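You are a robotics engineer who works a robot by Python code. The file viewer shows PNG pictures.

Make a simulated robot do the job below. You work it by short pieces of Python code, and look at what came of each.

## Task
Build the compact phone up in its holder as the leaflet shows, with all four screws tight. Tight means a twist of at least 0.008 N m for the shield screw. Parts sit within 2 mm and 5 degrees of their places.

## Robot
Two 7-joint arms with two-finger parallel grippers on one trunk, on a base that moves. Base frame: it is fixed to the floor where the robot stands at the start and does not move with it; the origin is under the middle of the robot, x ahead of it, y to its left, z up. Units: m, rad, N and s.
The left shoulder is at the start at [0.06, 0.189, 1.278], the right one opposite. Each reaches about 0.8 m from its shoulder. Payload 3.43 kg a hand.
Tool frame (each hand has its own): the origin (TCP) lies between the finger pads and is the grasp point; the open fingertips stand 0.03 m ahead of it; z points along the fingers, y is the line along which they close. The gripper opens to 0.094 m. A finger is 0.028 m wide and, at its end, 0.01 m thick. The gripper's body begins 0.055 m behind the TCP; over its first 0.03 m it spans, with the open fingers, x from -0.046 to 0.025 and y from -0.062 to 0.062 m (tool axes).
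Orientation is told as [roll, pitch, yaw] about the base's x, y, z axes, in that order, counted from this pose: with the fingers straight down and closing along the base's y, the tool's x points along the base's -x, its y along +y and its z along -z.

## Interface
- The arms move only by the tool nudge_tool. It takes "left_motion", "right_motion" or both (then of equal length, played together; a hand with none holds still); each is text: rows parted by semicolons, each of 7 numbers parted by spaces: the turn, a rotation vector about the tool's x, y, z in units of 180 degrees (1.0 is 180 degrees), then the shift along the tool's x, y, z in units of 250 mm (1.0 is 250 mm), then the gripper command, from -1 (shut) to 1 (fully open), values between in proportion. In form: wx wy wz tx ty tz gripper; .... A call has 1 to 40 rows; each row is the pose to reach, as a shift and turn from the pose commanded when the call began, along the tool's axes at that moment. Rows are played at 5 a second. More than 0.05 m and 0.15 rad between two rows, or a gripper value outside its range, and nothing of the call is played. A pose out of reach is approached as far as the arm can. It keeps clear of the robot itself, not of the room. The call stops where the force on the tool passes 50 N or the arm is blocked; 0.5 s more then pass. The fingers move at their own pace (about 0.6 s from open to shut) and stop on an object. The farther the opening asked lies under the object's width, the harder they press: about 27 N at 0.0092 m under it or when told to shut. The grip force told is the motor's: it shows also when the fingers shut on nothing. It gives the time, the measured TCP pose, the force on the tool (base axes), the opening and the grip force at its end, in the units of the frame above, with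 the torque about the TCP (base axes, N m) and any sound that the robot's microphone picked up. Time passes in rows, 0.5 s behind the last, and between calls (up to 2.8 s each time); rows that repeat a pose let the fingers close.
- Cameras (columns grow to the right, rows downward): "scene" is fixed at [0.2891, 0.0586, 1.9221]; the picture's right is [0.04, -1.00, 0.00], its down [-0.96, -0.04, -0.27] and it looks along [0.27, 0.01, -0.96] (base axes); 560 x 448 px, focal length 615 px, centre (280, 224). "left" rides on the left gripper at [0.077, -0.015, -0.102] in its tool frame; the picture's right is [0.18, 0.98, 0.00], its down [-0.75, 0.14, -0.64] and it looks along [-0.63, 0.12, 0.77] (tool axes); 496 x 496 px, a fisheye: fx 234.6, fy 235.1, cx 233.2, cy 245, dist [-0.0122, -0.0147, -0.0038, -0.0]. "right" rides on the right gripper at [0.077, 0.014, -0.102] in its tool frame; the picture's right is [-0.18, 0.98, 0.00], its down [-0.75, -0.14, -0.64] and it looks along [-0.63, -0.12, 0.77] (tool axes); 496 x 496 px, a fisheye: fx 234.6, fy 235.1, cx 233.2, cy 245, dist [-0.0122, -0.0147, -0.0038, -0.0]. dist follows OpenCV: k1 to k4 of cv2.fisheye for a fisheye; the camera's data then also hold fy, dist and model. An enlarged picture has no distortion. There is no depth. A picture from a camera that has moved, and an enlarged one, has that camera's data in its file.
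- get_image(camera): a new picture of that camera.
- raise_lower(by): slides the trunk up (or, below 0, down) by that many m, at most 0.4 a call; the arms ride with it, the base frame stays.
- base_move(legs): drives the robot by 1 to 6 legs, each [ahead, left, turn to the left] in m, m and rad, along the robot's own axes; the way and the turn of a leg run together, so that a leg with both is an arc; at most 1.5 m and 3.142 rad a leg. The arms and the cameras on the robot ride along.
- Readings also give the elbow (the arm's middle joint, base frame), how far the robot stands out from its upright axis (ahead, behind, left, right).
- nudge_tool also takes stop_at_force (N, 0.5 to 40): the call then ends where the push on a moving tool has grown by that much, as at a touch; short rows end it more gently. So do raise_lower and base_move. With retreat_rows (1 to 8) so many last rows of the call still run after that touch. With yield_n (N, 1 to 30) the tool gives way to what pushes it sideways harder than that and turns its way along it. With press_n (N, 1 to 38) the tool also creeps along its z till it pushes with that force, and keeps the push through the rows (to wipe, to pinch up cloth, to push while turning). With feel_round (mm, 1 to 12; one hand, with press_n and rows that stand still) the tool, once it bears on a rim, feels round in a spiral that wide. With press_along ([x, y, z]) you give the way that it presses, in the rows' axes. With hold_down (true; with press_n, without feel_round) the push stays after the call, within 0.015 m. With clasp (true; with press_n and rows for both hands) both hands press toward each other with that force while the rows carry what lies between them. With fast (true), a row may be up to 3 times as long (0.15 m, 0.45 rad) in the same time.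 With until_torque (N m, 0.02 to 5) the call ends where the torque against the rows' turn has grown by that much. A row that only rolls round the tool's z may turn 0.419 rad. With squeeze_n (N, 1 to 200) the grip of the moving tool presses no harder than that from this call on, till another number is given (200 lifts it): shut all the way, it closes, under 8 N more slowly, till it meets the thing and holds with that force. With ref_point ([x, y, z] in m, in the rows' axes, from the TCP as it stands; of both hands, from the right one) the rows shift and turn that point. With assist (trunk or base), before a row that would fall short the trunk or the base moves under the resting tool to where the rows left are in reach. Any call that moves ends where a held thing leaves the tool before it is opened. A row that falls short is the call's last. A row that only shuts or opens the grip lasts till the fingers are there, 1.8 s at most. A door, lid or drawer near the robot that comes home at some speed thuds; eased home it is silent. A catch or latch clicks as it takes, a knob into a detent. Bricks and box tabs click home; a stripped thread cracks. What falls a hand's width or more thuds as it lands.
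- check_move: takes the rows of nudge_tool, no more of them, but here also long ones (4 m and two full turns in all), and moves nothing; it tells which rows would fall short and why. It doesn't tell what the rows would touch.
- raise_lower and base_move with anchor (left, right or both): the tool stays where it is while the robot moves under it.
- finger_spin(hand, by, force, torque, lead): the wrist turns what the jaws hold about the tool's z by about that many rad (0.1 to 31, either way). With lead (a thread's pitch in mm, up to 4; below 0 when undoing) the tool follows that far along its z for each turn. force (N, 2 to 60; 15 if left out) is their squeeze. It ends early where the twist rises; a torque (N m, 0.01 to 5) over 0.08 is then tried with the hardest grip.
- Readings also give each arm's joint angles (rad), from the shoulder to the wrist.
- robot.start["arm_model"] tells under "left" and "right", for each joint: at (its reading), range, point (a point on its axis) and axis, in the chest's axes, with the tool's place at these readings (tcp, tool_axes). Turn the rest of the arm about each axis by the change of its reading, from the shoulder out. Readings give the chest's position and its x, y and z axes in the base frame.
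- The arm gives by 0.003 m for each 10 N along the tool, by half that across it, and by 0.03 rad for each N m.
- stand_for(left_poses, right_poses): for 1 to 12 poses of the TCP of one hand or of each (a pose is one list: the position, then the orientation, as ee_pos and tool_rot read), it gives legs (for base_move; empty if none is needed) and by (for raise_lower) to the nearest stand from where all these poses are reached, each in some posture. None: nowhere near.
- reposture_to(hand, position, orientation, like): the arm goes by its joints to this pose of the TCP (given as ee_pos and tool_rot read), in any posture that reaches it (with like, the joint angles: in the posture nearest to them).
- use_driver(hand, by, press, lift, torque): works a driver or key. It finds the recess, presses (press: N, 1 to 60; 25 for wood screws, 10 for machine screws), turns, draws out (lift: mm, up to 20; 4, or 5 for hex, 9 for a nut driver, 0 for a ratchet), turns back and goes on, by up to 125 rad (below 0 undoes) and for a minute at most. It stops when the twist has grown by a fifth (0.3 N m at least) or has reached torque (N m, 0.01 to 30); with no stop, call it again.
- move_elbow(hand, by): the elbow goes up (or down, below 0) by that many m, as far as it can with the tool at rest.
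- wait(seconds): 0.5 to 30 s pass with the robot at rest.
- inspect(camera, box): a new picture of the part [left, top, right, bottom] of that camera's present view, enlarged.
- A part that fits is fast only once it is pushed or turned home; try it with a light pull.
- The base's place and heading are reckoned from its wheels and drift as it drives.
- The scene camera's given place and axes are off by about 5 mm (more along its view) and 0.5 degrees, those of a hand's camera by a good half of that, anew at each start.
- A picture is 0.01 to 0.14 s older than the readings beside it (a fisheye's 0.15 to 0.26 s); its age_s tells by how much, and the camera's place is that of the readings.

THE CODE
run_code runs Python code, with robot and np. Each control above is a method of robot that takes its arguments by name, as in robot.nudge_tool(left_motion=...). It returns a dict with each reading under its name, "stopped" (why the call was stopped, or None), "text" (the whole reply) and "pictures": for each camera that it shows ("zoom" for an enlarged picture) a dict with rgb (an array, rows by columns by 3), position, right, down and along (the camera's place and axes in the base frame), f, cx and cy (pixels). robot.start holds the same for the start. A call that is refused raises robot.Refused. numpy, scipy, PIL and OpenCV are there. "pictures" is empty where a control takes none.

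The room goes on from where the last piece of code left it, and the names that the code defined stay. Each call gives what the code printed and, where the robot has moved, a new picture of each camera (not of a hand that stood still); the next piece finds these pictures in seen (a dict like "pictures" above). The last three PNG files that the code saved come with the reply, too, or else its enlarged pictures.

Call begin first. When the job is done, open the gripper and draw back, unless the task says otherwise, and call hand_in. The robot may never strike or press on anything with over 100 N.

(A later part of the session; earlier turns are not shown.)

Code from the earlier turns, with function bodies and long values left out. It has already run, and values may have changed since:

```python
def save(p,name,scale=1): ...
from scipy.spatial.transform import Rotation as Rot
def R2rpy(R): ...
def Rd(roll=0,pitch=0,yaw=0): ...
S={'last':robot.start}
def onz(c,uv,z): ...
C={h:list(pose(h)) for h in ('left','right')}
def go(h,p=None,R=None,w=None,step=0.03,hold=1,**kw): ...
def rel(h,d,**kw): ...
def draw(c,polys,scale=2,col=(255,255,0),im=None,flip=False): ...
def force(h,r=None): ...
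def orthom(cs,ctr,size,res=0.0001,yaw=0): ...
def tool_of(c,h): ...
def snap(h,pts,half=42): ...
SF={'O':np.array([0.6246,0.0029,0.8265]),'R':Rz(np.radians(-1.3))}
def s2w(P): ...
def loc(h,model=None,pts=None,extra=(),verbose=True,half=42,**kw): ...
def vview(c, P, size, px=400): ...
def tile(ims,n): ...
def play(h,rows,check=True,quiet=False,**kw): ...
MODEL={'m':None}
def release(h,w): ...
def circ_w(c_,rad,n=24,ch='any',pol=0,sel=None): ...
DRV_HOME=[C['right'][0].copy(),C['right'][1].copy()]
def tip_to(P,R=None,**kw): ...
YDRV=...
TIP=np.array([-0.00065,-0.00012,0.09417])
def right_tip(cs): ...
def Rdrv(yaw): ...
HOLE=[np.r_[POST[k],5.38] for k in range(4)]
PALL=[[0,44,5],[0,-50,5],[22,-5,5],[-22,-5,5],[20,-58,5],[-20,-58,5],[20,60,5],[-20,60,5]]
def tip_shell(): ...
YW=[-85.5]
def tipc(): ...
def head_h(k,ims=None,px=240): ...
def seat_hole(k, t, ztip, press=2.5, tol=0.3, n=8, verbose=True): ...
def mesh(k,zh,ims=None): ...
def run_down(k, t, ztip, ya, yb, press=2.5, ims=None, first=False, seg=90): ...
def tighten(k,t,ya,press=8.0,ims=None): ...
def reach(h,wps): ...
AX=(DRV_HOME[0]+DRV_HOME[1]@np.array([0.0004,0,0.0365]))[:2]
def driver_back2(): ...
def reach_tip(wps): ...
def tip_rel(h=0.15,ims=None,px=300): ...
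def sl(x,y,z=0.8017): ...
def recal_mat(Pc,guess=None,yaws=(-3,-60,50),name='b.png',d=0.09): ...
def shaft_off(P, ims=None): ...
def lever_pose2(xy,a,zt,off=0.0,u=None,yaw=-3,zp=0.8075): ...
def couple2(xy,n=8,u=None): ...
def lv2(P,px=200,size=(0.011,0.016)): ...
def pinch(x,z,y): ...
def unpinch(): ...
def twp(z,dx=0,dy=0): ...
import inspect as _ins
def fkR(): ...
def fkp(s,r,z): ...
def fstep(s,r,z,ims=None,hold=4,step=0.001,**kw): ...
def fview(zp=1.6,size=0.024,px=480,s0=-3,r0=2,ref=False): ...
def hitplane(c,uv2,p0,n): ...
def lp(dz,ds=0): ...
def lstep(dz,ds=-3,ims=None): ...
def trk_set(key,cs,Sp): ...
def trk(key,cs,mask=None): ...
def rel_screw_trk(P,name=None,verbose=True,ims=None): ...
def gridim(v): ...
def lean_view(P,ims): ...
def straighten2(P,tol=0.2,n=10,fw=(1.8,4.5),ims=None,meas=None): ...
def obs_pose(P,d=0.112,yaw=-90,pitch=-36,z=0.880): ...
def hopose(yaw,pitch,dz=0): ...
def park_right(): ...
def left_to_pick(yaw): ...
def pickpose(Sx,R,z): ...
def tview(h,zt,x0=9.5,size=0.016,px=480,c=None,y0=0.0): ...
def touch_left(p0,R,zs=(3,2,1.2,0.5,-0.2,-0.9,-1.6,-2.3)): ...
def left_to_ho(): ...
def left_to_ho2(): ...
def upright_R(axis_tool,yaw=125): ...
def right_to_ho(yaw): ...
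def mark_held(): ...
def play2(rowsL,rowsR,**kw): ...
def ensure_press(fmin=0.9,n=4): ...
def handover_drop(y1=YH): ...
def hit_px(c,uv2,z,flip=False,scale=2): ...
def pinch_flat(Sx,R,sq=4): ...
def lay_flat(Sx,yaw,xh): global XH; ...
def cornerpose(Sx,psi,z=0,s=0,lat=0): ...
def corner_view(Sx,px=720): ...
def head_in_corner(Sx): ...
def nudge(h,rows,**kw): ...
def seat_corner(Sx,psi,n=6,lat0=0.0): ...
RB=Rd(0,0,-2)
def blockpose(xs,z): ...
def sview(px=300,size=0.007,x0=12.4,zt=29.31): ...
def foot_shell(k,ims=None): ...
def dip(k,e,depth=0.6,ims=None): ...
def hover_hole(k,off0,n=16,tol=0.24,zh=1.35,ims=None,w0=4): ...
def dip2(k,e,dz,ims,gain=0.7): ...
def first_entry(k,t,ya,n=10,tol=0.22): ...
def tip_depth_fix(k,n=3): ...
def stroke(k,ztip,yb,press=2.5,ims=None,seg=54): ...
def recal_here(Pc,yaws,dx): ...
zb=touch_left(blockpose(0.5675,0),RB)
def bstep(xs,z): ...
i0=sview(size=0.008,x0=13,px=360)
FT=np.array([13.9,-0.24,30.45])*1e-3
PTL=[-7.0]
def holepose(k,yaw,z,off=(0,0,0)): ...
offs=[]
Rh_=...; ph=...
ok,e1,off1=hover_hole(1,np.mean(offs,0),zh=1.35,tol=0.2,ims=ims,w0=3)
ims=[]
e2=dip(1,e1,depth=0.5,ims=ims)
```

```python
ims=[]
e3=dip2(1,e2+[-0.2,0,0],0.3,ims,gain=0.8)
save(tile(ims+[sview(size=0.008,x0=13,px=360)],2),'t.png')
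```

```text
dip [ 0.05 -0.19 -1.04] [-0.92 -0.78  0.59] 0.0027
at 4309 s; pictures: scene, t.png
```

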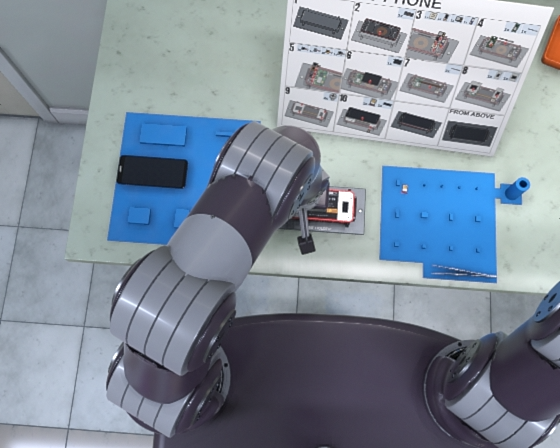

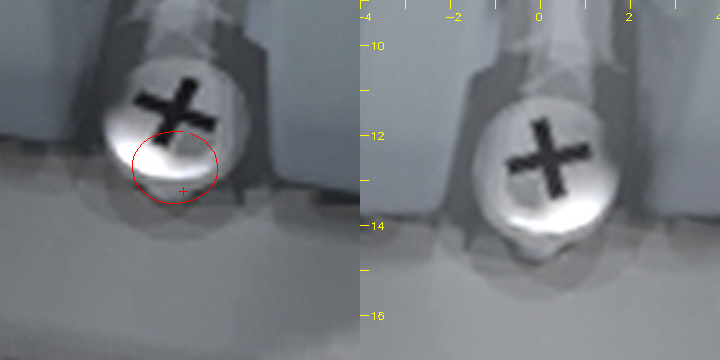

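```python
release('left',0.011)
ims=[]; foot_shell(1,ims)
rel('left',[0,0,0.008],step=0.002,hold=3,quiet=True)
head_h(1,ims,px=360)
save(tile(ims,2),'t.png')
```

```text
left at [0.6144 0.0411 0.8628] [-0.  -7.  -1.6] err [0.  0.5 0.2] [ 0.2 -0.1  0.1] F [-0.32, -0.33, 0.03] w 0.0107 gf 0.0
at 4311 s; pictures: scene, left, t.png
```

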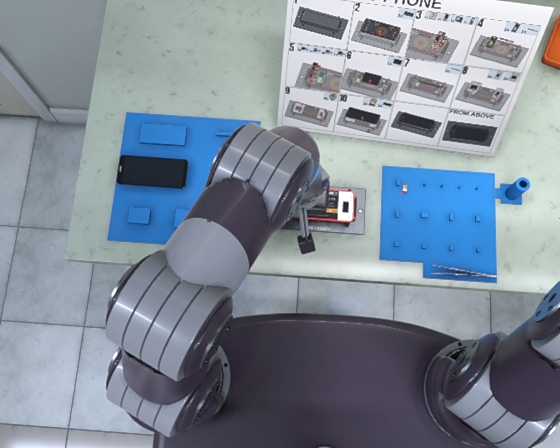

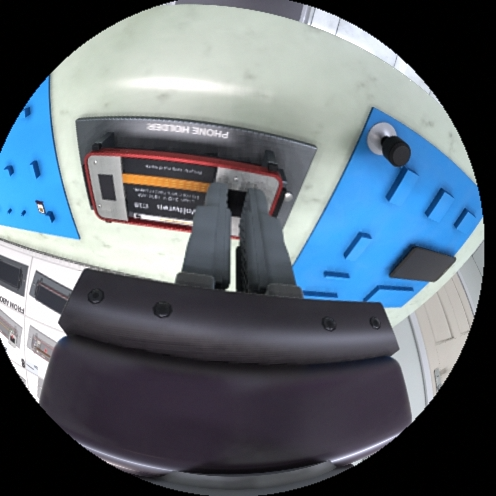

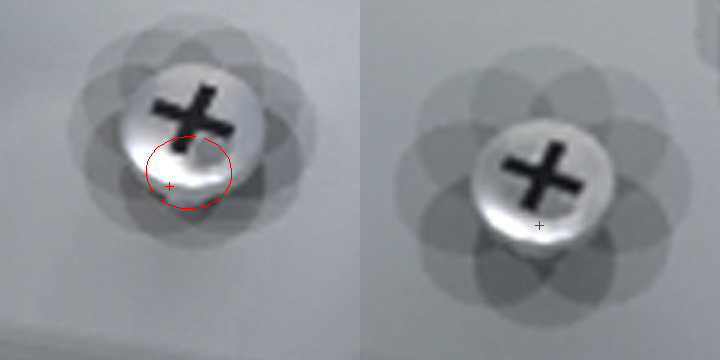

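```python
rel('left',[0,0,0.05],hold=0,quiet=True)
go('left',np.array([0.63,0.27,0.94]),Rd(0,0,-20),hold=0,quiet=True); print(S['last']['left_joint angles'])
H1=s2w(HOLE[1]); T1=H1+np.array([0.0007,-0.0004,-0.0007])
tip_to(np.array([0.62,-0.22,0.895]),Rdrv(60),hold=0,quiet=True); YW[0]=60
tip_to(np.r_[T1[:2],0.875],Rdrv(120),hold=0,quiet=True); YW[0]=120
tip_to(T1+[0,0,0.012],Rdrv(160),hold=4,quiet=True); YW[0]=160
print(S['last']['right_joint angles'])
ims=[]; print(mesh(1,2.1,ims)); 
c1=loc('right',MODEL['m'],pts=PALL,extra=[H1],verbose=False)
v=vview(c1[-1:],H1+[0,0,0.006],(0.016,0.016),480)
save(np.array(draw(v,[[right_tip(c1)[0]],[H1],[H1+[0,0,0.0021]]],1,(255,0,0))),'t.png'); save(ims[0],'t2.png',3)
```

```text
[0.246, 0.33, 0.824, 1.632, 0.005, 0.358, -0.593]
[-0.668, 0.564, 0.524, 1.676, -0.077, 0.361, -2.056]
(np.float64(7.5), array([-1.2 ,  0.97, 11.4 ]))
at 4322 s; pictures: scene, right, left, t.png, t2.png
```

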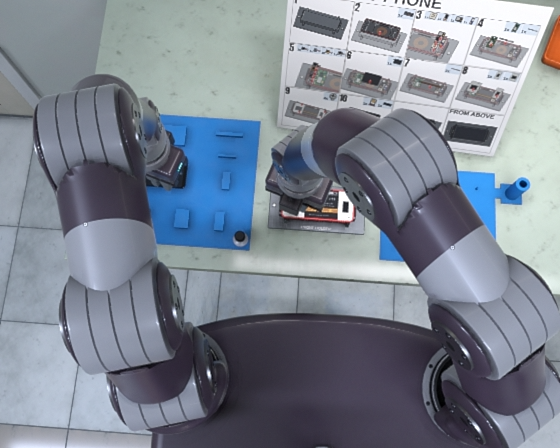

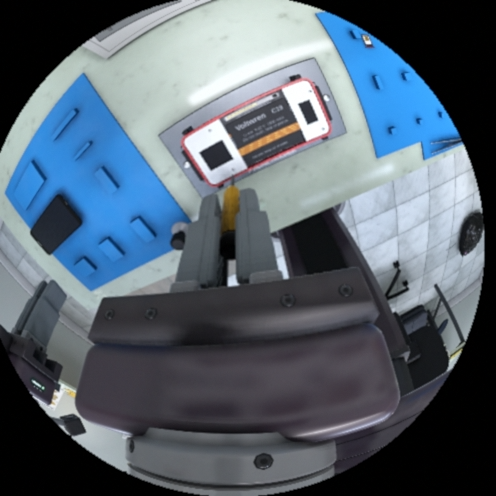

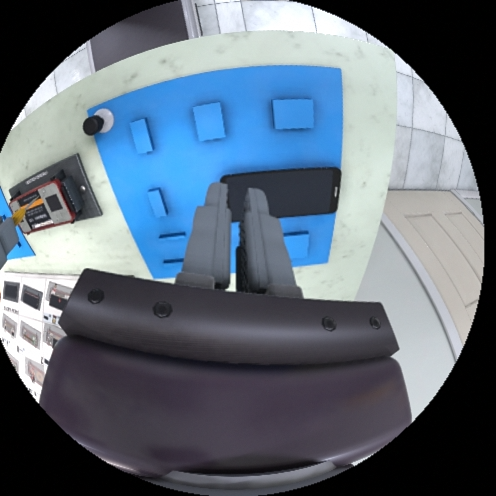

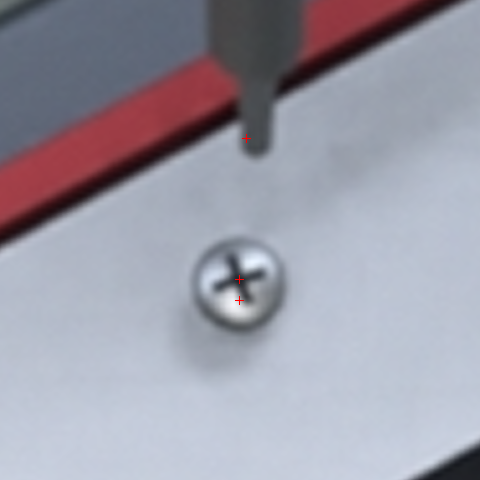

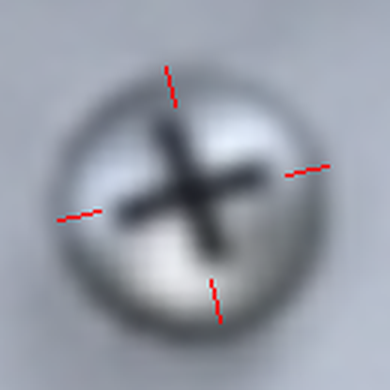

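```python
print(TIP)
Pt,ax_=right_tip(c1)
v=vview(c1[-1:],Pt,(0.006,0.006),480)
p_,R_=tool_of(c1[0],'right')
ls=[[Pt,Pt+ax_*0.008],circ_w(Pt,0.45e-3,24)[0]]
save(np.array(draw(v,ls,1,(255,0,0))),'t.png')
print(R_.T@v['right'],R_.T@v['down'])
```

```text
[-0.0019  0.0001  0.0943]
[ 0.2109 -0.9775  0.0073] [0.8999 0.1971 0.3889]
at 4322 s; pictures: t.png
```

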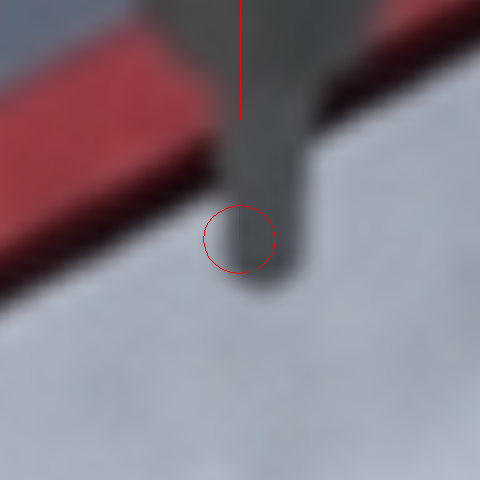

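```python
YDRV[0]=-1.62; YDRV[1]=-0.18; TIP[:]=YDRV[:3]*1e-3
e=tip_shell()-HOLE[1]; print(e)
T1=tipc()-SF['R']@e*1e-3; print(T1,H1)
ya1=167.5
T1,e=first_entry(1,T1,ya1)
ims=[]; print(mesh(1,2.1,ims))
save(ims[0],'t2.png',3)
```

```text
[-0.8089  1.0741 11.4463]
[0.6059 0.0391 0.8316] [0.604  0.0405 0.8318]
  hover [ 0.28 -0.8   4.41]
  hover [0.08 0.33 3.32]
  hover [ 0.06 -0.15  2.49]
  entered [-0.34  0.15  0.85] [ 0.1  -0.34  2.16]
(np.float64(-2.0), array([-0.35,  0.14,  0.85]))
at 4330 s; pictures: scene, right, t2.png
```

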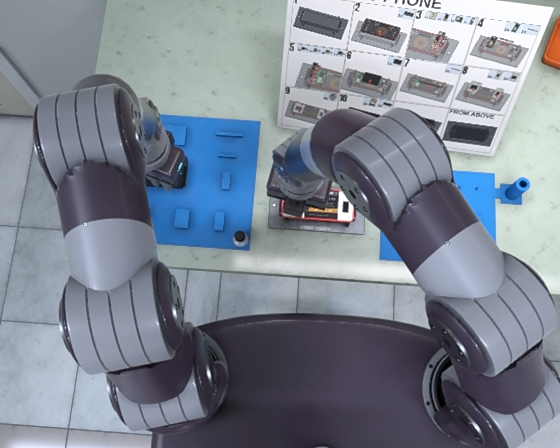

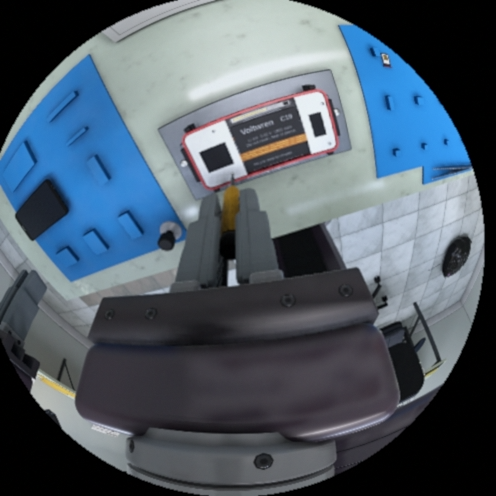

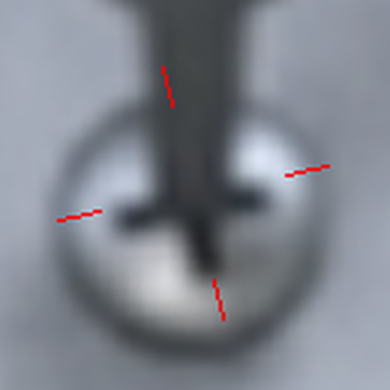

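```python
T1=T1+np.array([0.00015,-0.00005,0])
ok,T1,e=seat_hole(1,T1,1.0,press=2.2,tol=0.22); print(ok)
ims=[]; print(mesh(1,1.9,ims))
if ok:
    zt1,lag=stroke(1,1.0,ya1-108,ims=ims)
save(tile(ims,4),'t2.png',2)
```

```text
seat [-0.36  0.11  0.79] [-0.06  0.03  2.2 ]
  seat [-0.29  0.04  0.86] [-0.43  0.26  1.65]
  seat [-0.34 -0.    0.83] [-0.09  0.69  1.86]
  seat [ 0.67 -0.2   1.5 ] [-0.29 -0.03  4.02]
  seat [-0.37  0.1   0.77] [ 0.11 -0.14  2.67]
  seat [-0.37  0.05  0.79] [0.15 0.31 2.2 ]
  seat [-0.23  0.04  0.8 ] [-0.78  0.68  2.21]
  seat [-0.06  0.04  0.95] [-1.39  0.42  2.52]
True
(np.float64(3.0), array([-0.07,  0.02,  1.  ]))
  yaw 114 lag -0 [0.06 0.02 0.95] [0.05 0.37 2.35] ztip 0.94
  yaw 60 lag -1 [ 0.04 -0.08  0.92] [-0.16  0.5   5.38] ztip 0.88
at 4349 s; pictures: scene, right, t2.png
```

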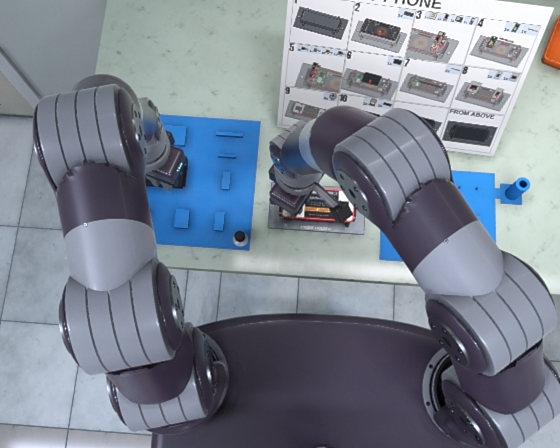

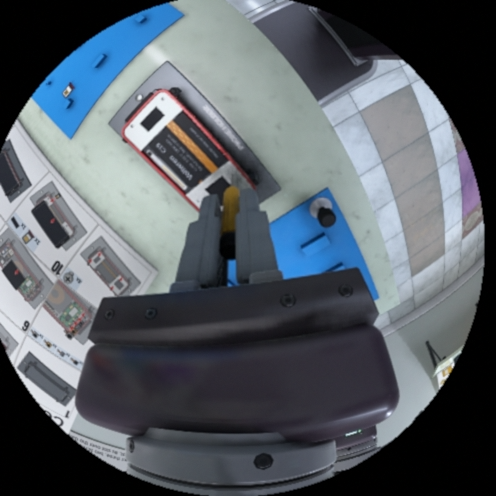

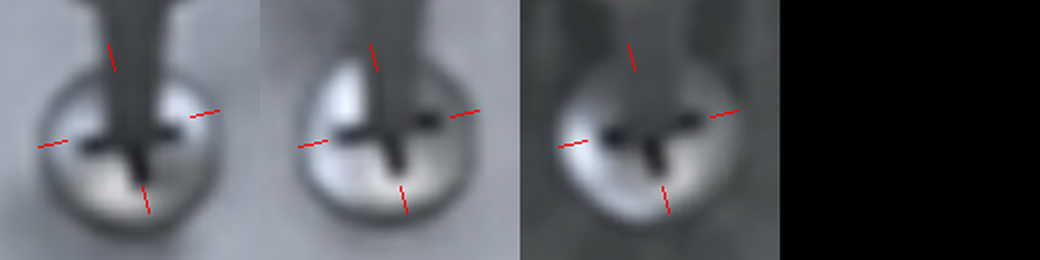

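```python
ims=[]
zt1,lag=stroke(1,zt1,ya1-270,ims=ims); print(S['last']['right_joint angles'])
if abs(lag)<15:
    T1,zt1,lag=run_down(1,T1,zt1,ya1,ya1-270,ims=ims)
print(zt1,lag)
save(tile(ims,4),'t2.png',2)
```

```text
yaw 6 lag 1 [ 0.06 -0.13  0.7 ] [-0.16  0.48  2.37] ztip 0.83
  yaw -48 lag -0 [-0.15  0.04  1.11] [ 0.   -0.03  2.65] ztip 0.77
  yaw -102 lag -3 [-0.1   0.06  0.56] [-0.1  -0.16  2.4 ] ztip 0.71
[-0.637, 0.576, 0.559, 1.648, 0.047, 0.335, 2.377]
  seat [0.54 0.55 1.23] [-0.45 -0.28  4.34]
  seat [-0.27 -0.51  1.22] [-0.32 -0.03  4.27]
  seat [-0.22 -0.75  1.21] [-1.16  0.04  4.78]
  seat [0.27 0.08 0.48] [ 0.43 -0.23  2.86]
  yaw 78 lag 3 [ 0.12 -0.29  0.54] [-0.35  0.17  2.9 ] ztip 0.62
  yaw -12 lag -3 [-0.13  0.01  0.5 ] [ 0.03 -1.18  4.72] ztip 0.52
  yaw -102 lag -3 [-0.02  0.02  0.64] [-0.06  0.3   2.7 ] ztip 0.42
0.42250000000000026 -2.7
at 4380 s; pictures: scene, right, t2.png
```

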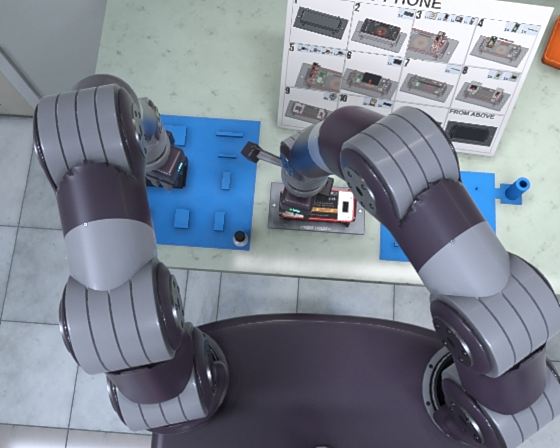

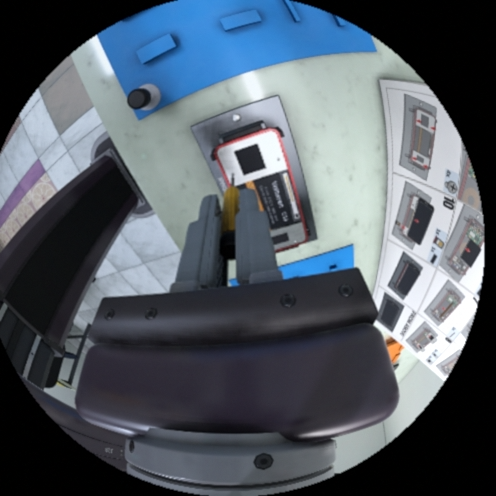

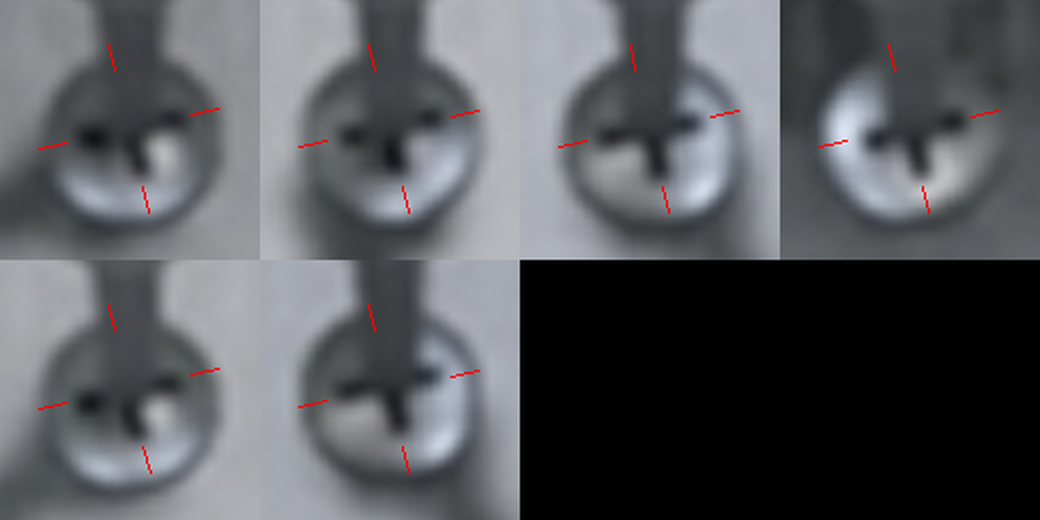

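```python
ims=[]
for j_ in range(2):
    T1,zt1,lag=run_down(1,T1,zt1,ya1-2,ya1-272,ims=ims); print('stroke',zt1,lag)
    if lag is None or abs(lag)>15: break
save(tile(ims,3),'t2.png',2)
```

```text
seat [0.09 0.17 0.28] [-0.31 -0.62  2.54]
  yaw 76 lag 6 [ 0.19 -0.06  0.2 ] [-0.18  0.43  4.58] ztip 0.33
  yaw -14 lag 2 [ 0.05 -0.11  0.11] [-0.35  0.28  2.27] ztip 0.23
  yaw -104 lag -0 [-0.03  0.07  0.25] [-0.68 -0.14  4.59] ztip 0.13
stroke 0.13375000000000026 -0.5
  seat [ 0.26 -0.54  0.66] [-0.38 -0.21  4.44]
  seat [ 0.11  0.13 -0.01] [-0.23 -0.47  3.22]
  yaw 76 lag 6 [0.23 0.18 0.12] [-0.52 -0.75  4.96] ztip 0.04
  yaw -14 lag 3 [ 0.34 -0.08 -0.2 ] [ 0.36 -0.5   2.81] ztip -0.06
  yaw -104 lag 1 [-0.07 -0.12 -0.05] [0.2  0.57 2.52] ztip -0.15
stroke -0.15499999999999975 0.6
at 4419 s; pictures: scene, t2.png
```

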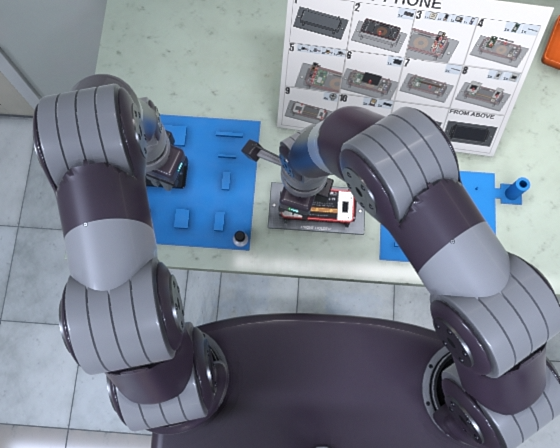

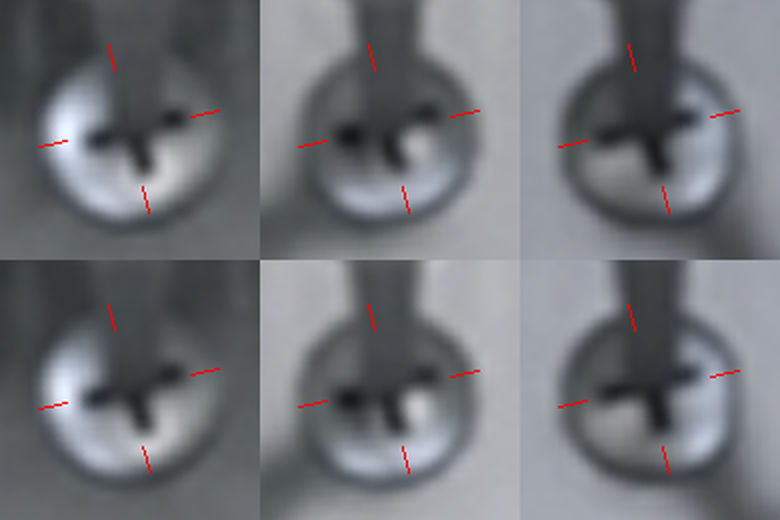

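```python
ims=[]
T1,zt1,lag=run_down(1,T1,zt1,ya1-1,ya1-271,ims=ims,seg=34); print('stroke',zt1,lag,YW)
save(tile(ims,4),'t2.png',2)
```

```text
seat [ 0.57 -0.13  0.39] [-0.4  -0.34  6.87]
  seat [ 0.62 -0.1   0.44] [-0.44 -0.07  4.94]
  seat [-0.01  0.18 -0.4 ] [ 0.   -0.6   4.78]
  yaw 132 lag 11 [-0.13  0.37 -0.13] [ 0.5  -1.07  4.7 ] ztip -0.19
  yaw 98 lag 12 [ 0.08  0.4  -0.08] [ 0.21 -1.11  2.28] ztip -0.20
  yaw 64 lag 14 [ 0.24  0.27 -0.14] [0.59 0.15 1.95] ztip -0.20
  yaw 30 lag 11 [ 0.21  0.07 -0.28] [1.92 0.43 2.53] ztip -0.20
  yaw -4 lag 10 [-0.25  0.07 -0.59] [ 0.46 -0.66  2.89] ztip -0.20
  yaw -38 lag 14 [-0.49  0.42 -0.03] [ 0.86 -0.8   3.39] ztip -0.20
  yaw -72 lag 15 [-0.29  0.65  0.07] [0.61 0.33 3.11] ztip -0.20
  yaw -104 lag 12 [-0.    0.57 -0.34] [0.92 0.54 3.11] ztip -0.20
stroke -0.2 11.8 [-103.5]
at 4446 s; pictures: scene, t2.png
```

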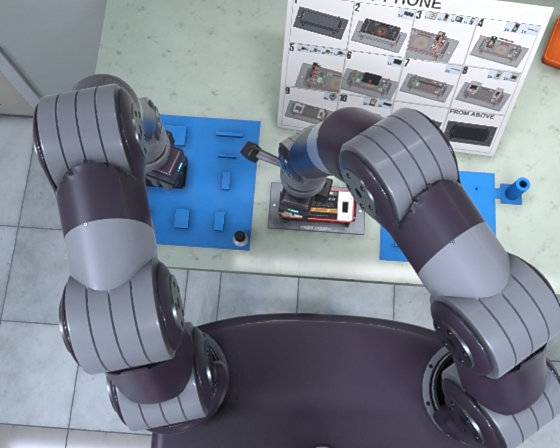

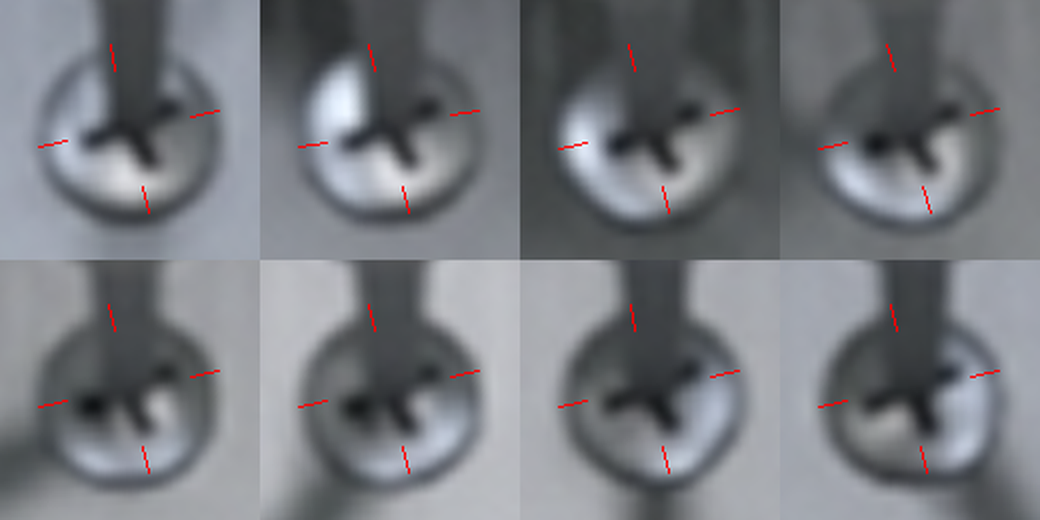

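```python
ims=[]
T1,zt1,lag=run_down(1,T1,zt1,176,-94,ims=ims,seg=27); print('stroke',zt1,lag,YW)
save(tile(ims,4),'t2.png',2)
```

```text
seat [0.06 0.38 0.2 ] [-0.47 -0.18  4.42]
  seat [ 0.54  0.11 -0.36] [ 0.9  -0.44  4.17]
  seat [ 0.12  0.07 -0.39] [0.23 0.03 4.53]
  yaw 149 lag 2 [-0.01  0.06 -0.28] [1.17 0.27 5.42] ztip -0.20
  yaw 122 lag 2 [ 0.01  0.04 -0.36] [0.67 0.87 2.76] ztip -0.20
  yaw 95 lag 4 [ 0.02  0.11 -0.32] [ 0.18 -0.35  2.83] ztip -0.20
  yaw 68 lag 25 [-0.02  0.06 -0.49] [0.73 0.87 2.1 ] ztip -0.20
stroke -0.2 24.7 [68.0]
at 4465 s; pictures: scene, right, t2.png
```

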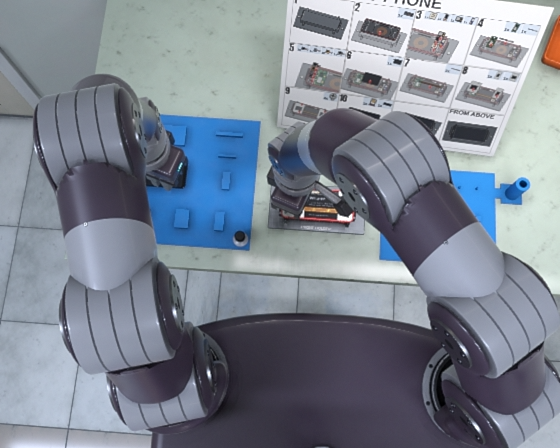

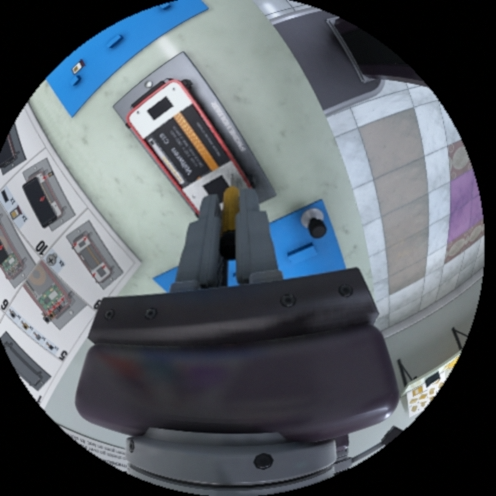

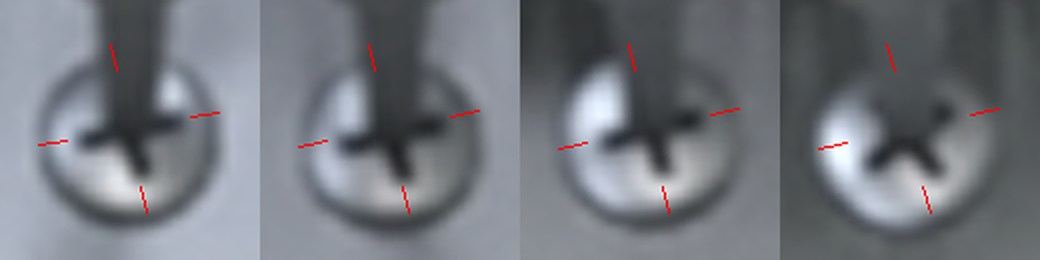

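```python
ims=[]
T1=tighten(1,T1,92.7,press=8,ims=ims)
save(tile(ims[-8:],4),'t.png',2)
```

```text
seat [-0.55  0.07 -0.17] [-0.88 -0.92  9.75]
  seat [ 0.06  0.15 -0.52] [ 0.2  -0.47  7.86]
yaw 86.7 lag 3.0 screw 89.7 tipz -0.58 Fz 10.22 Tz 0.01 [0.13 0.18] [-0.89 -0.69]
yaw 80.7 lag 3.0 screw 83.7 tipz -0.69 Fz 9.60 Tz 0.01 [0.21 0.4 ] [-0.47 -0.6 ]
yaw 74.7 lag 2.6 screw 77.3 tipz -0.50 Fz 9.87 Tz 0.00 [0.2  0.71] [ 0.06 -1.11]
yaw 68.7 lag 8.5 screw 77.2 tipz -0.50 Fz 9.62 Tz 0.04 [0.38 0.61] [-1.03  0.26]
yaw 62.7 lag 15.7 screw 78.4 tipz -0.39 Fz 9.83 Tz 0.04 [0.43 0.57] [ 0.53 -0.75]
yaw 55.5 lag 25.2 screw 80.7 [ 0.65  0.72 -0.81] T 0.0230 F [0.3 0.2 9.5]
yaw 48.3 lag 30.8 screw 79.1 [ 0.64  0.76 -0.83] T 0.0277 F [0.1 0.  9.1]
yaw 41.1 lag 37.7 screw 78.8 [ 0.86  0.61 -0.77] T 0.0264 F [-0.1 -0.6  9.4]
twist 0.0257 +- 0.0040
at 4489 s; pictures: scene, right, t.png
```

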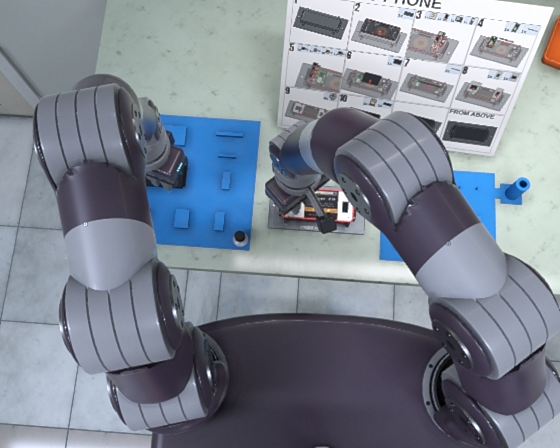

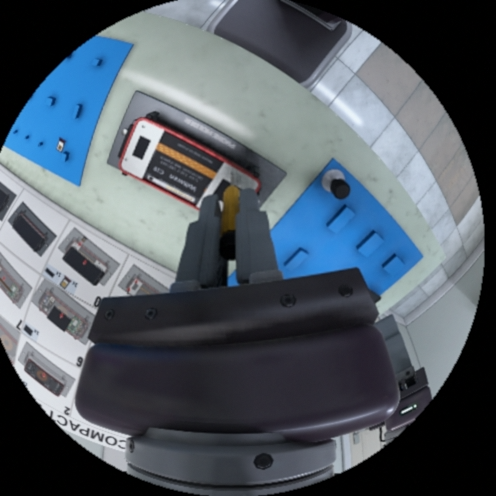

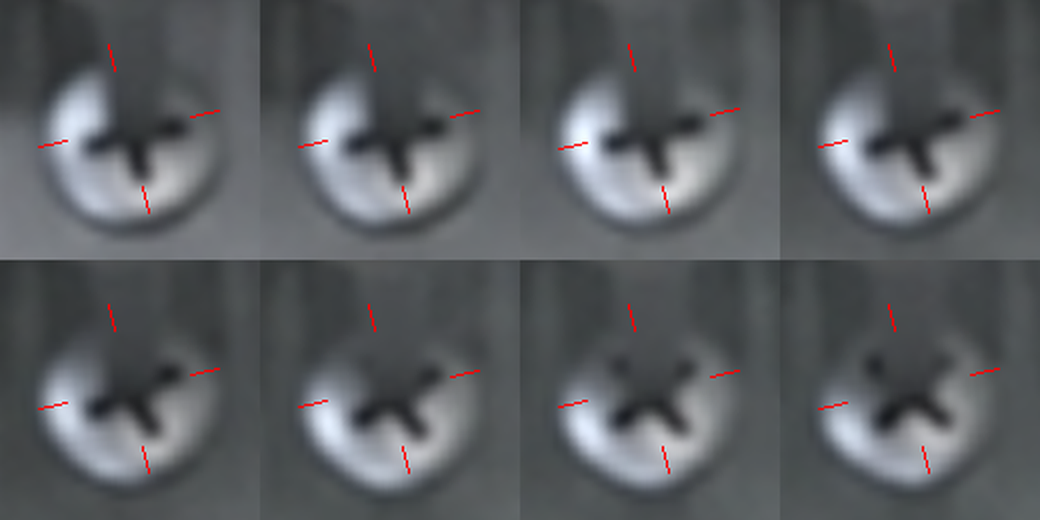

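```python
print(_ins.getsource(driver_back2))
tip_to(np.r_[tipc()[:2],0.85],hold=3,quiet=True)
c1=loc('right',MODEL['m'],pts=PALL,extra=[tipc()],verbose=False)
Pt,ax_=right_tip(c1)
v=vview(c1[-1:],Pt,(0.006,0.006),480)
save(np.array(draw(v,[[Pt,Pt+ax_*0.008],circ_w(Pt,0.45e-3,24)[0]],1,(255,0,0))),'t.png')
import builtins
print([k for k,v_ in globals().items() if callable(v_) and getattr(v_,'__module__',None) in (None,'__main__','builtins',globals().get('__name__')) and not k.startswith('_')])
```

```text
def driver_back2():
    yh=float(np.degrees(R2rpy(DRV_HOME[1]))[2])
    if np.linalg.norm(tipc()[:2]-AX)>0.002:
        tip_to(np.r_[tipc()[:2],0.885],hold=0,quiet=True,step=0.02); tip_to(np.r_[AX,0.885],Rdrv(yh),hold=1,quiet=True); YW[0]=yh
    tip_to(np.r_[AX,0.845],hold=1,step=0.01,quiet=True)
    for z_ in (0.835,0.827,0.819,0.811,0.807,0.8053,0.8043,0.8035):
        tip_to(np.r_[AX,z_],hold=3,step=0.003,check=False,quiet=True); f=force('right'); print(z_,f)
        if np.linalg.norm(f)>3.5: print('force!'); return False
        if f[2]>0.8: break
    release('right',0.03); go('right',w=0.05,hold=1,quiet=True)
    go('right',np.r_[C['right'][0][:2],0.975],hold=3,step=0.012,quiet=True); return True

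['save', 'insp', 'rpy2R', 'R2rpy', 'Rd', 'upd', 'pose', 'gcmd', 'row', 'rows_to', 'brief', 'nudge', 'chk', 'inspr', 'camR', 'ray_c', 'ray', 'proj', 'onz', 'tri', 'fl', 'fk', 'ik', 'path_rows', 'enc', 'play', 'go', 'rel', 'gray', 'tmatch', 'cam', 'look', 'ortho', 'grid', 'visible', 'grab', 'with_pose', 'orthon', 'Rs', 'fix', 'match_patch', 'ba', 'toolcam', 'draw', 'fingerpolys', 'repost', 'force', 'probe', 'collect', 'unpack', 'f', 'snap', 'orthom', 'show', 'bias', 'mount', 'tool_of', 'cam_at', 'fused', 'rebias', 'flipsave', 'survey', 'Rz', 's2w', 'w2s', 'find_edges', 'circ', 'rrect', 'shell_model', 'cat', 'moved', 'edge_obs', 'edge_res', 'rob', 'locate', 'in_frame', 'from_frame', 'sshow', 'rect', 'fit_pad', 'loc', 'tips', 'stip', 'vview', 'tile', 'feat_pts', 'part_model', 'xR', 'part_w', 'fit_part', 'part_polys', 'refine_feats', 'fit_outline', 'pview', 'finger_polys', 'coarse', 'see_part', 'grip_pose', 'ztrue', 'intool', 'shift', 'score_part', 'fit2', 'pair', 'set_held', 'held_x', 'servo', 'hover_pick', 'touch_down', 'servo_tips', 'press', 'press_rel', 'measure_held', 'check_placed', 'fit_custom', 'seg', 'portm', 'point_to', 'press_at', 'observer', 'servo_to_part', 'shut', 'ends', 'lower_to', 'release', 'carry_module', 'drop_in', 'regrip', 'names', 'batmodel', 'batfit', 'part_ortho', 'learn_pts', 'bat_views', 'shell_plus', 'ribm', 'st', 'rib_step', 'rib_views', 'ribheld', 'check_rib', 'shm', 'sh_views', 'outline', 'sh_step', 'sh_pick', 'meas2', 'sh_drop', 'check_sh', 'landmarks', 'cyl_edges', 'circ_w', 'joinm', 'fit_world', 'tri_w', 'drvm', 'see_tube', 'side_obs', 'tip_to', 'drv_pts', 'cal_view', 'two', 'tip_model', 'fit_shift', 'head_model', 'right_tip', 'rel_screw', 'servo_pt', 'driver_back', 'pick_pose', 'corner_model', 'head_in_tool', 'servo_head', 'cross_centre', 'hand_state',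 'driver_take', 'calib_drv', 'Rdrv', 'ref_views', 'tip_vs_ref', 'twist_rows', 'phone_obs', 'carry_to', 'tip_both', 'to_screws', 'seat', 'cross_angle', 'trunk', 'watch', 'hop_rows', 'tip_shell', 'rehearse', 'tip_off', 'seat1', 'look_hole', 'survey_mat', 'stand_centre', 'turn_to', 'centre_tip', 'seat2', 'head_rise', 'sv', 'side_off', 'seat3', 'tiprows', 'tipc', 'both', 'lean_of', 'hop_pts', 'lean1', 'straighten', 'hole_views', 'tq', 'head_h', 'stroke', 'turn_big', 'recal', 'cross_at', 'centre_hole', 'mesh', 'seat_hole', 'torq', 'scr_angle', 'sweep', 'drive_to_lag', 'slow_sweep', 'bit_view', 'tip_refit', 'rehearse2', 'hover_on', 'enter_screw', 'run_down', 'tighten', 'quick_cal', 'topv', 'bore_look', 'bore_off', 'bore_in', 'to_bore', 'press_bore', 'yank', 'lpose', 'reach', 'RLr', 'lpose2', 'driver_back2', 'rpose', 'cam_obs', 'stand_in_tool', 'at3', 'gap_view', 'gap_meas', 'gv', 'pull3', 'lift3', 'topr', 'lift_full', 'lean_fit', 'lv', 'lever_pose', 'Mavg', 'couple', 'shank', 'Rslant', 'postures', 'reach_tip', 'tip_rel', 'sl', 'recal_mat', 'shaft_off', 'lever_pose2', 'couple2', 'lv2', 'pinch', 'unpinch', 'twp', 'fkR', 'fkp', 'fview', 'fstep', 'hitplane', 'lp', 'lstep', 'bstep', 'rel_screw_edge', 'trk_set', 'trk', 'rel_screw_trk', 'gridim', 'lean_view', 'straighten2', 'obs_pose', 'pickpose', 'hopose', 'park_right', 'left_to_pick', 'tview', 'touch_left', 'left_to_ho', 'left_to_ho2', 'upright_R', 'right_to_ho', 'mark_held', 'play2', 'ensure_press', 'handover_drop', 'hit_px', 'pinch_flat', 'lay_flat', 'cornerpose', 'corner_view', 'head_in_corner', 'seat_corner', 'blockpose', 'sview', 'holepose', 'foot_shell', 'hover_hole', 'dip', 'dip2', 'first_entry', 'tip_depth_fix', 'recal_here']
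at 4490 s; pictures: scene, right, t.png
```

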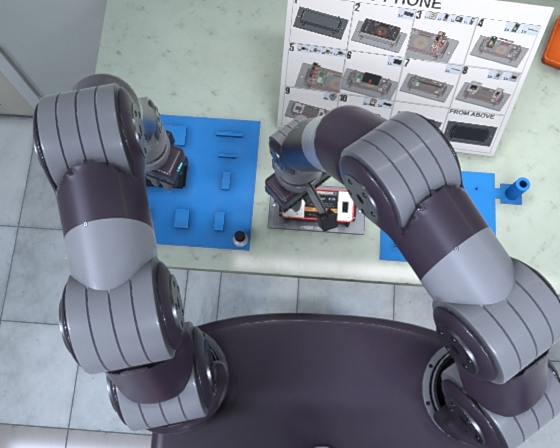

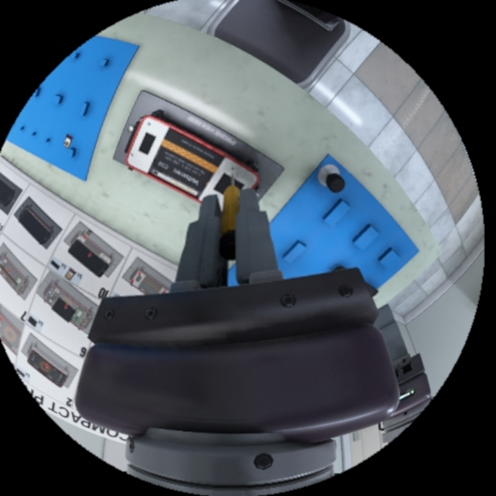

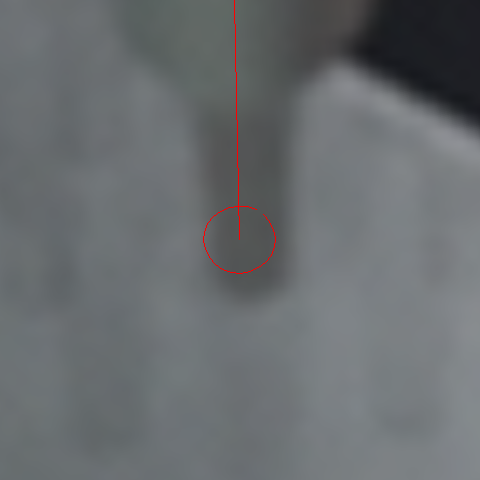

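```python
YDRV[0]=-1.2; TIP[:]=YDRV[:3]*1e-3
print(AX, DRV_HOME[0], np.degrees(R2rpy(DRV_HOME[1])))
tip_to(np.r_[tipc()[:2],0.89],hold=0,quiet=True)
tip_to(np.array([0.64,-0.22,0.895]),Rdrv(40),hold=0,quiet=True); YW[0]=40
yh=float(np.degrees(R2rpy(DRV_HOME[1]))[2])
tip_to(np.r_[AX,0.885],Rdrv(yh),hold=3,quiet=True); YW[0]=yh
Pq=np.r_[AX,0.865]; c_=snap('right',[Pq],half=40)[0]
v=vview(c_,Pq,(0.05,0.07),400); p_,R_=tool_of(c_,'right'); Pt=p_+R_@TIP
save(np.array(draw(v,[[Pt,np.r_[Pt[:2],0.85]]],1,(255,0,0))),'t.png')
```

```text
[ 0.6696 -0.3628] [ 0.6699 -0.3631  0.899 ] [  0.    0.  -35.5]
at 4497 s; pictures: scene, right, t.png
```

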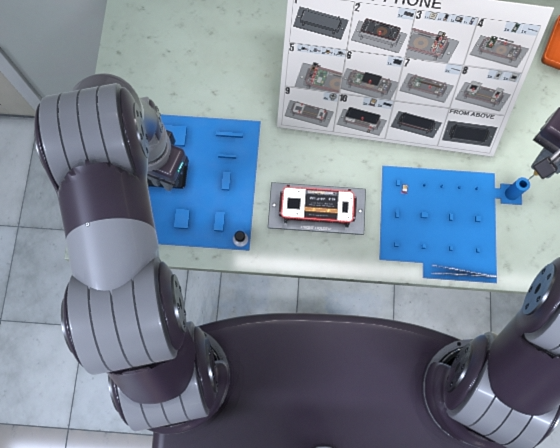

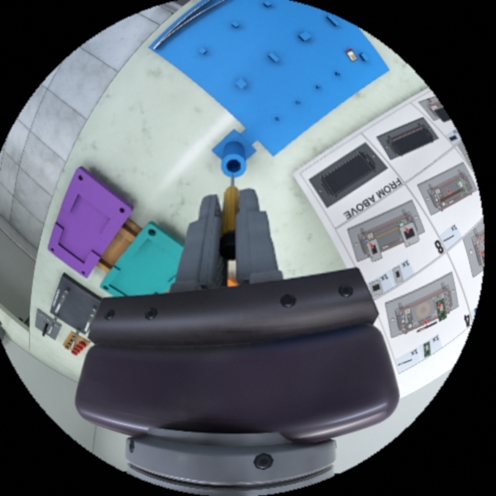

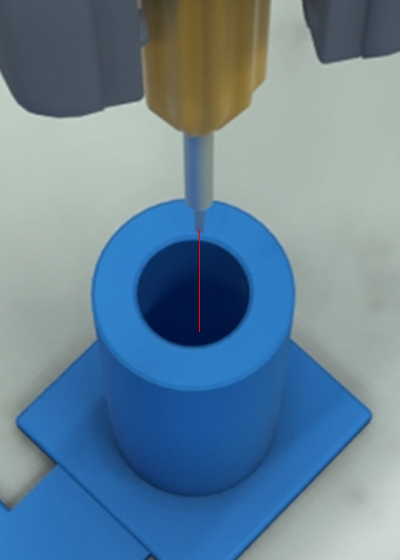

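```python
AX_old=AX.copy(); AX[:]=AX-v['right'][:2]*0.0006
ok=driver_back2(); print(ok)
c_=snap('right',[np.r_[AX,0.88]],half=60)[0]
save(vview(c_,np.r_[AX,0.87],(0.09,0.12),400)['rgb'],'t.png')
```

```text
0.835 [-0.11 -0.05 -0.25]
0.827 [-0.12 -0.34  0.04]
0.819 [-0.04 -0.74  0.3 ]
0.811 [ 0.04 -3.69  1.7 ]
force!
False
at 4504 s; pictures: scene, right, t.png
```

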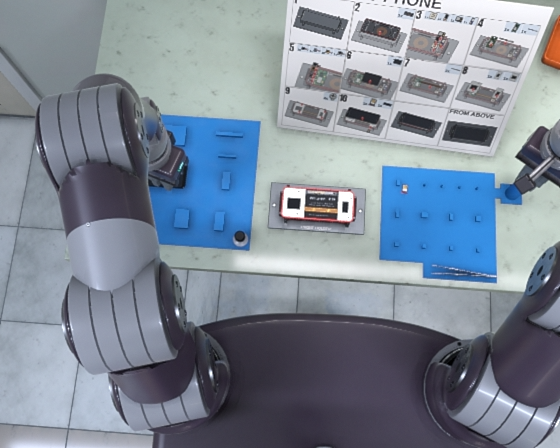

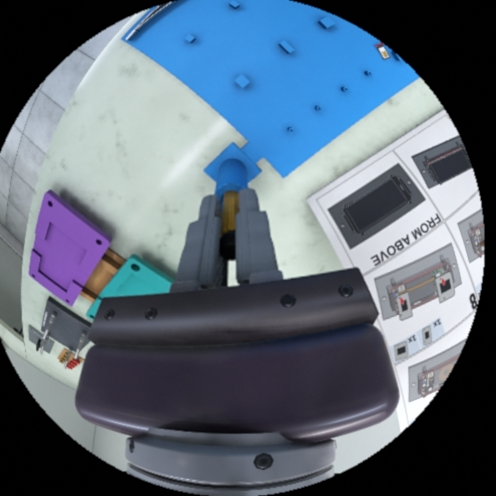

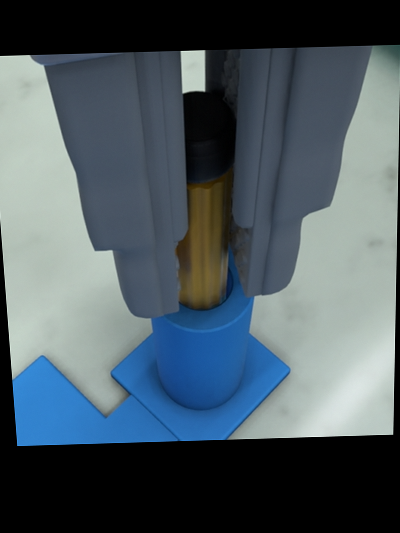

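```python
AX[:]=AX+np.array([0,-0.0009]); print(AX,AX_old)
done=False
for z_ in (0.811,0.808,0.8063,0.8053,0.8043,0.8035):
    tip_to(np.r_[AX,z_],hold=3,step=0.003,check=False,quiet=True); f=force('right'); print(z_,f)
    if np.linalg.norm(f[:2])>1.2: AX[:]=AX+f[:2]*0.00018
    if np.linalg.norm(f)>5: break
    if f[2]>0.8 and np.linalg.norm(f[:2])<1.5 and z_<0.807: done=True; break
print(done)
```

```text
[ 0.67   -0.3633] [ 0.6696 -0.3628]
0.811 [ 0.38 -2.04  0.52]
0.808 [-0.05  0.2  -0.15]
0.8063 [ 0.56 -0.19 -0.16]
0.8053 [ 0.33 -0.93 -0.23]
0.8043 [ 0.65 -1.08  0.38]
0.8035 [-0.07 -0.1  -0.19]
False
at 4510 s; pictures: scene, right
```

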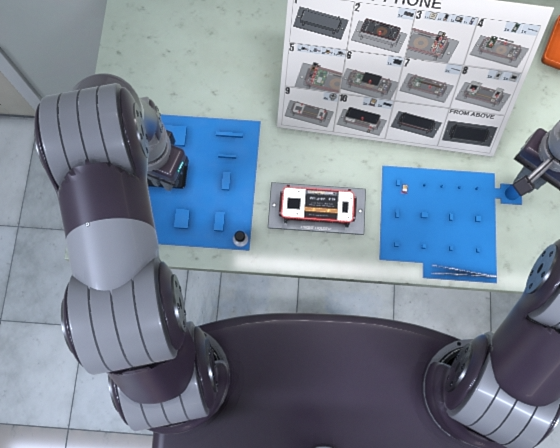

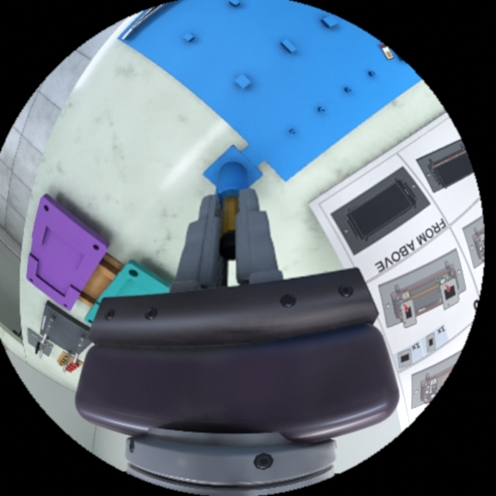

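```python
for z_ in (0.8028,0.8021):
    tip_to(np.r_[AX,z_],hold=3,step=0.003,check=False,quiet=True); f=force('right'); print(z_,f)
    if f[2]>0.8: break
release('right',0.03); go('right',w=0.05,hold=1,quiet=True)
go('right',np.r_[C['right'][0][:2],0.985],hold=3,step=0.012,quiet=True)
c_=snap('right',[np.r_[AX,0.88]],half=70)[0]
save(vview(c_,np.r_[AX,0.87],(0.09,0.12),400)['rgb'],'t.png')
```

```text
0.8028 [ 0.39 -0.57  0.06]
0.8021 [ 0.18 -0.2   1.11]
right at [ 0.6717 -0.3645  0.8964] [ -0.1   1.7 -35.5] err [-2.8  1.6  0.6] [-0.1 -0.2  0.1] F [0.18, 0.07, 0.31] w 0.0297 gf 0.1
at 4516 s; pictures: scene, right, t.png
```

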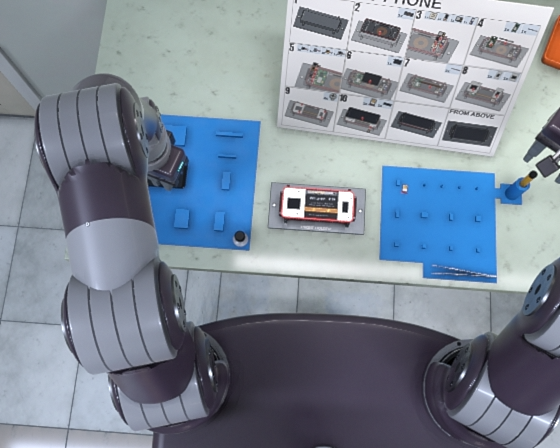

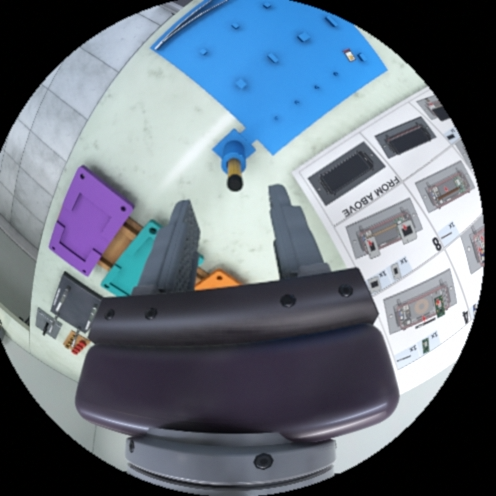

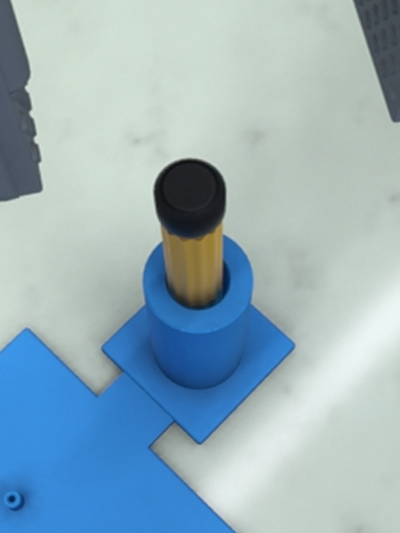

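```python
sc=seen['scene']
P10=onz(sc,(362,116),0.801) if True else None
print(P10)
```

```text
[ 0.8347 -0.0812  0.801 ]
at 4516 s; pictures: none, as the robot has not moved
```

```python
go('right',np.array([0.66,-0.25,0.985]),Rd(0,0,-10),w=0.08,hold=0,quiet=True)
print(S['last']['right_joint angles'])
tgt=(np.array([0.80,-0.12,0.93]),Rd(0,-15,8))
print(reach('right',[tgt]))
go('right',tgt[0],tgt[1],hold=3,quiet=True); print(S['last']['right_joint angles'])
out=[]
for P_ in ([0.835,-0.082,0.801],[0.828,-0.18,0.801]):
    P_=np.array(P_); cs_=snap('right',[P_],half=75); out.append(orthom(cs_,P_,(0.085,0.105),res=0.00015))
save(np.hstack(out),'t.png')
```

```text
[0.162, 0.351, 0.6, 1.716, -0.005, 0.469, 0.01]
every row is in reach
[-0.145, 0.733, 0.529, 1.297, -0.021, 0.314, 0.023]
at 4520 s; pictures: scene, right, t.png
```

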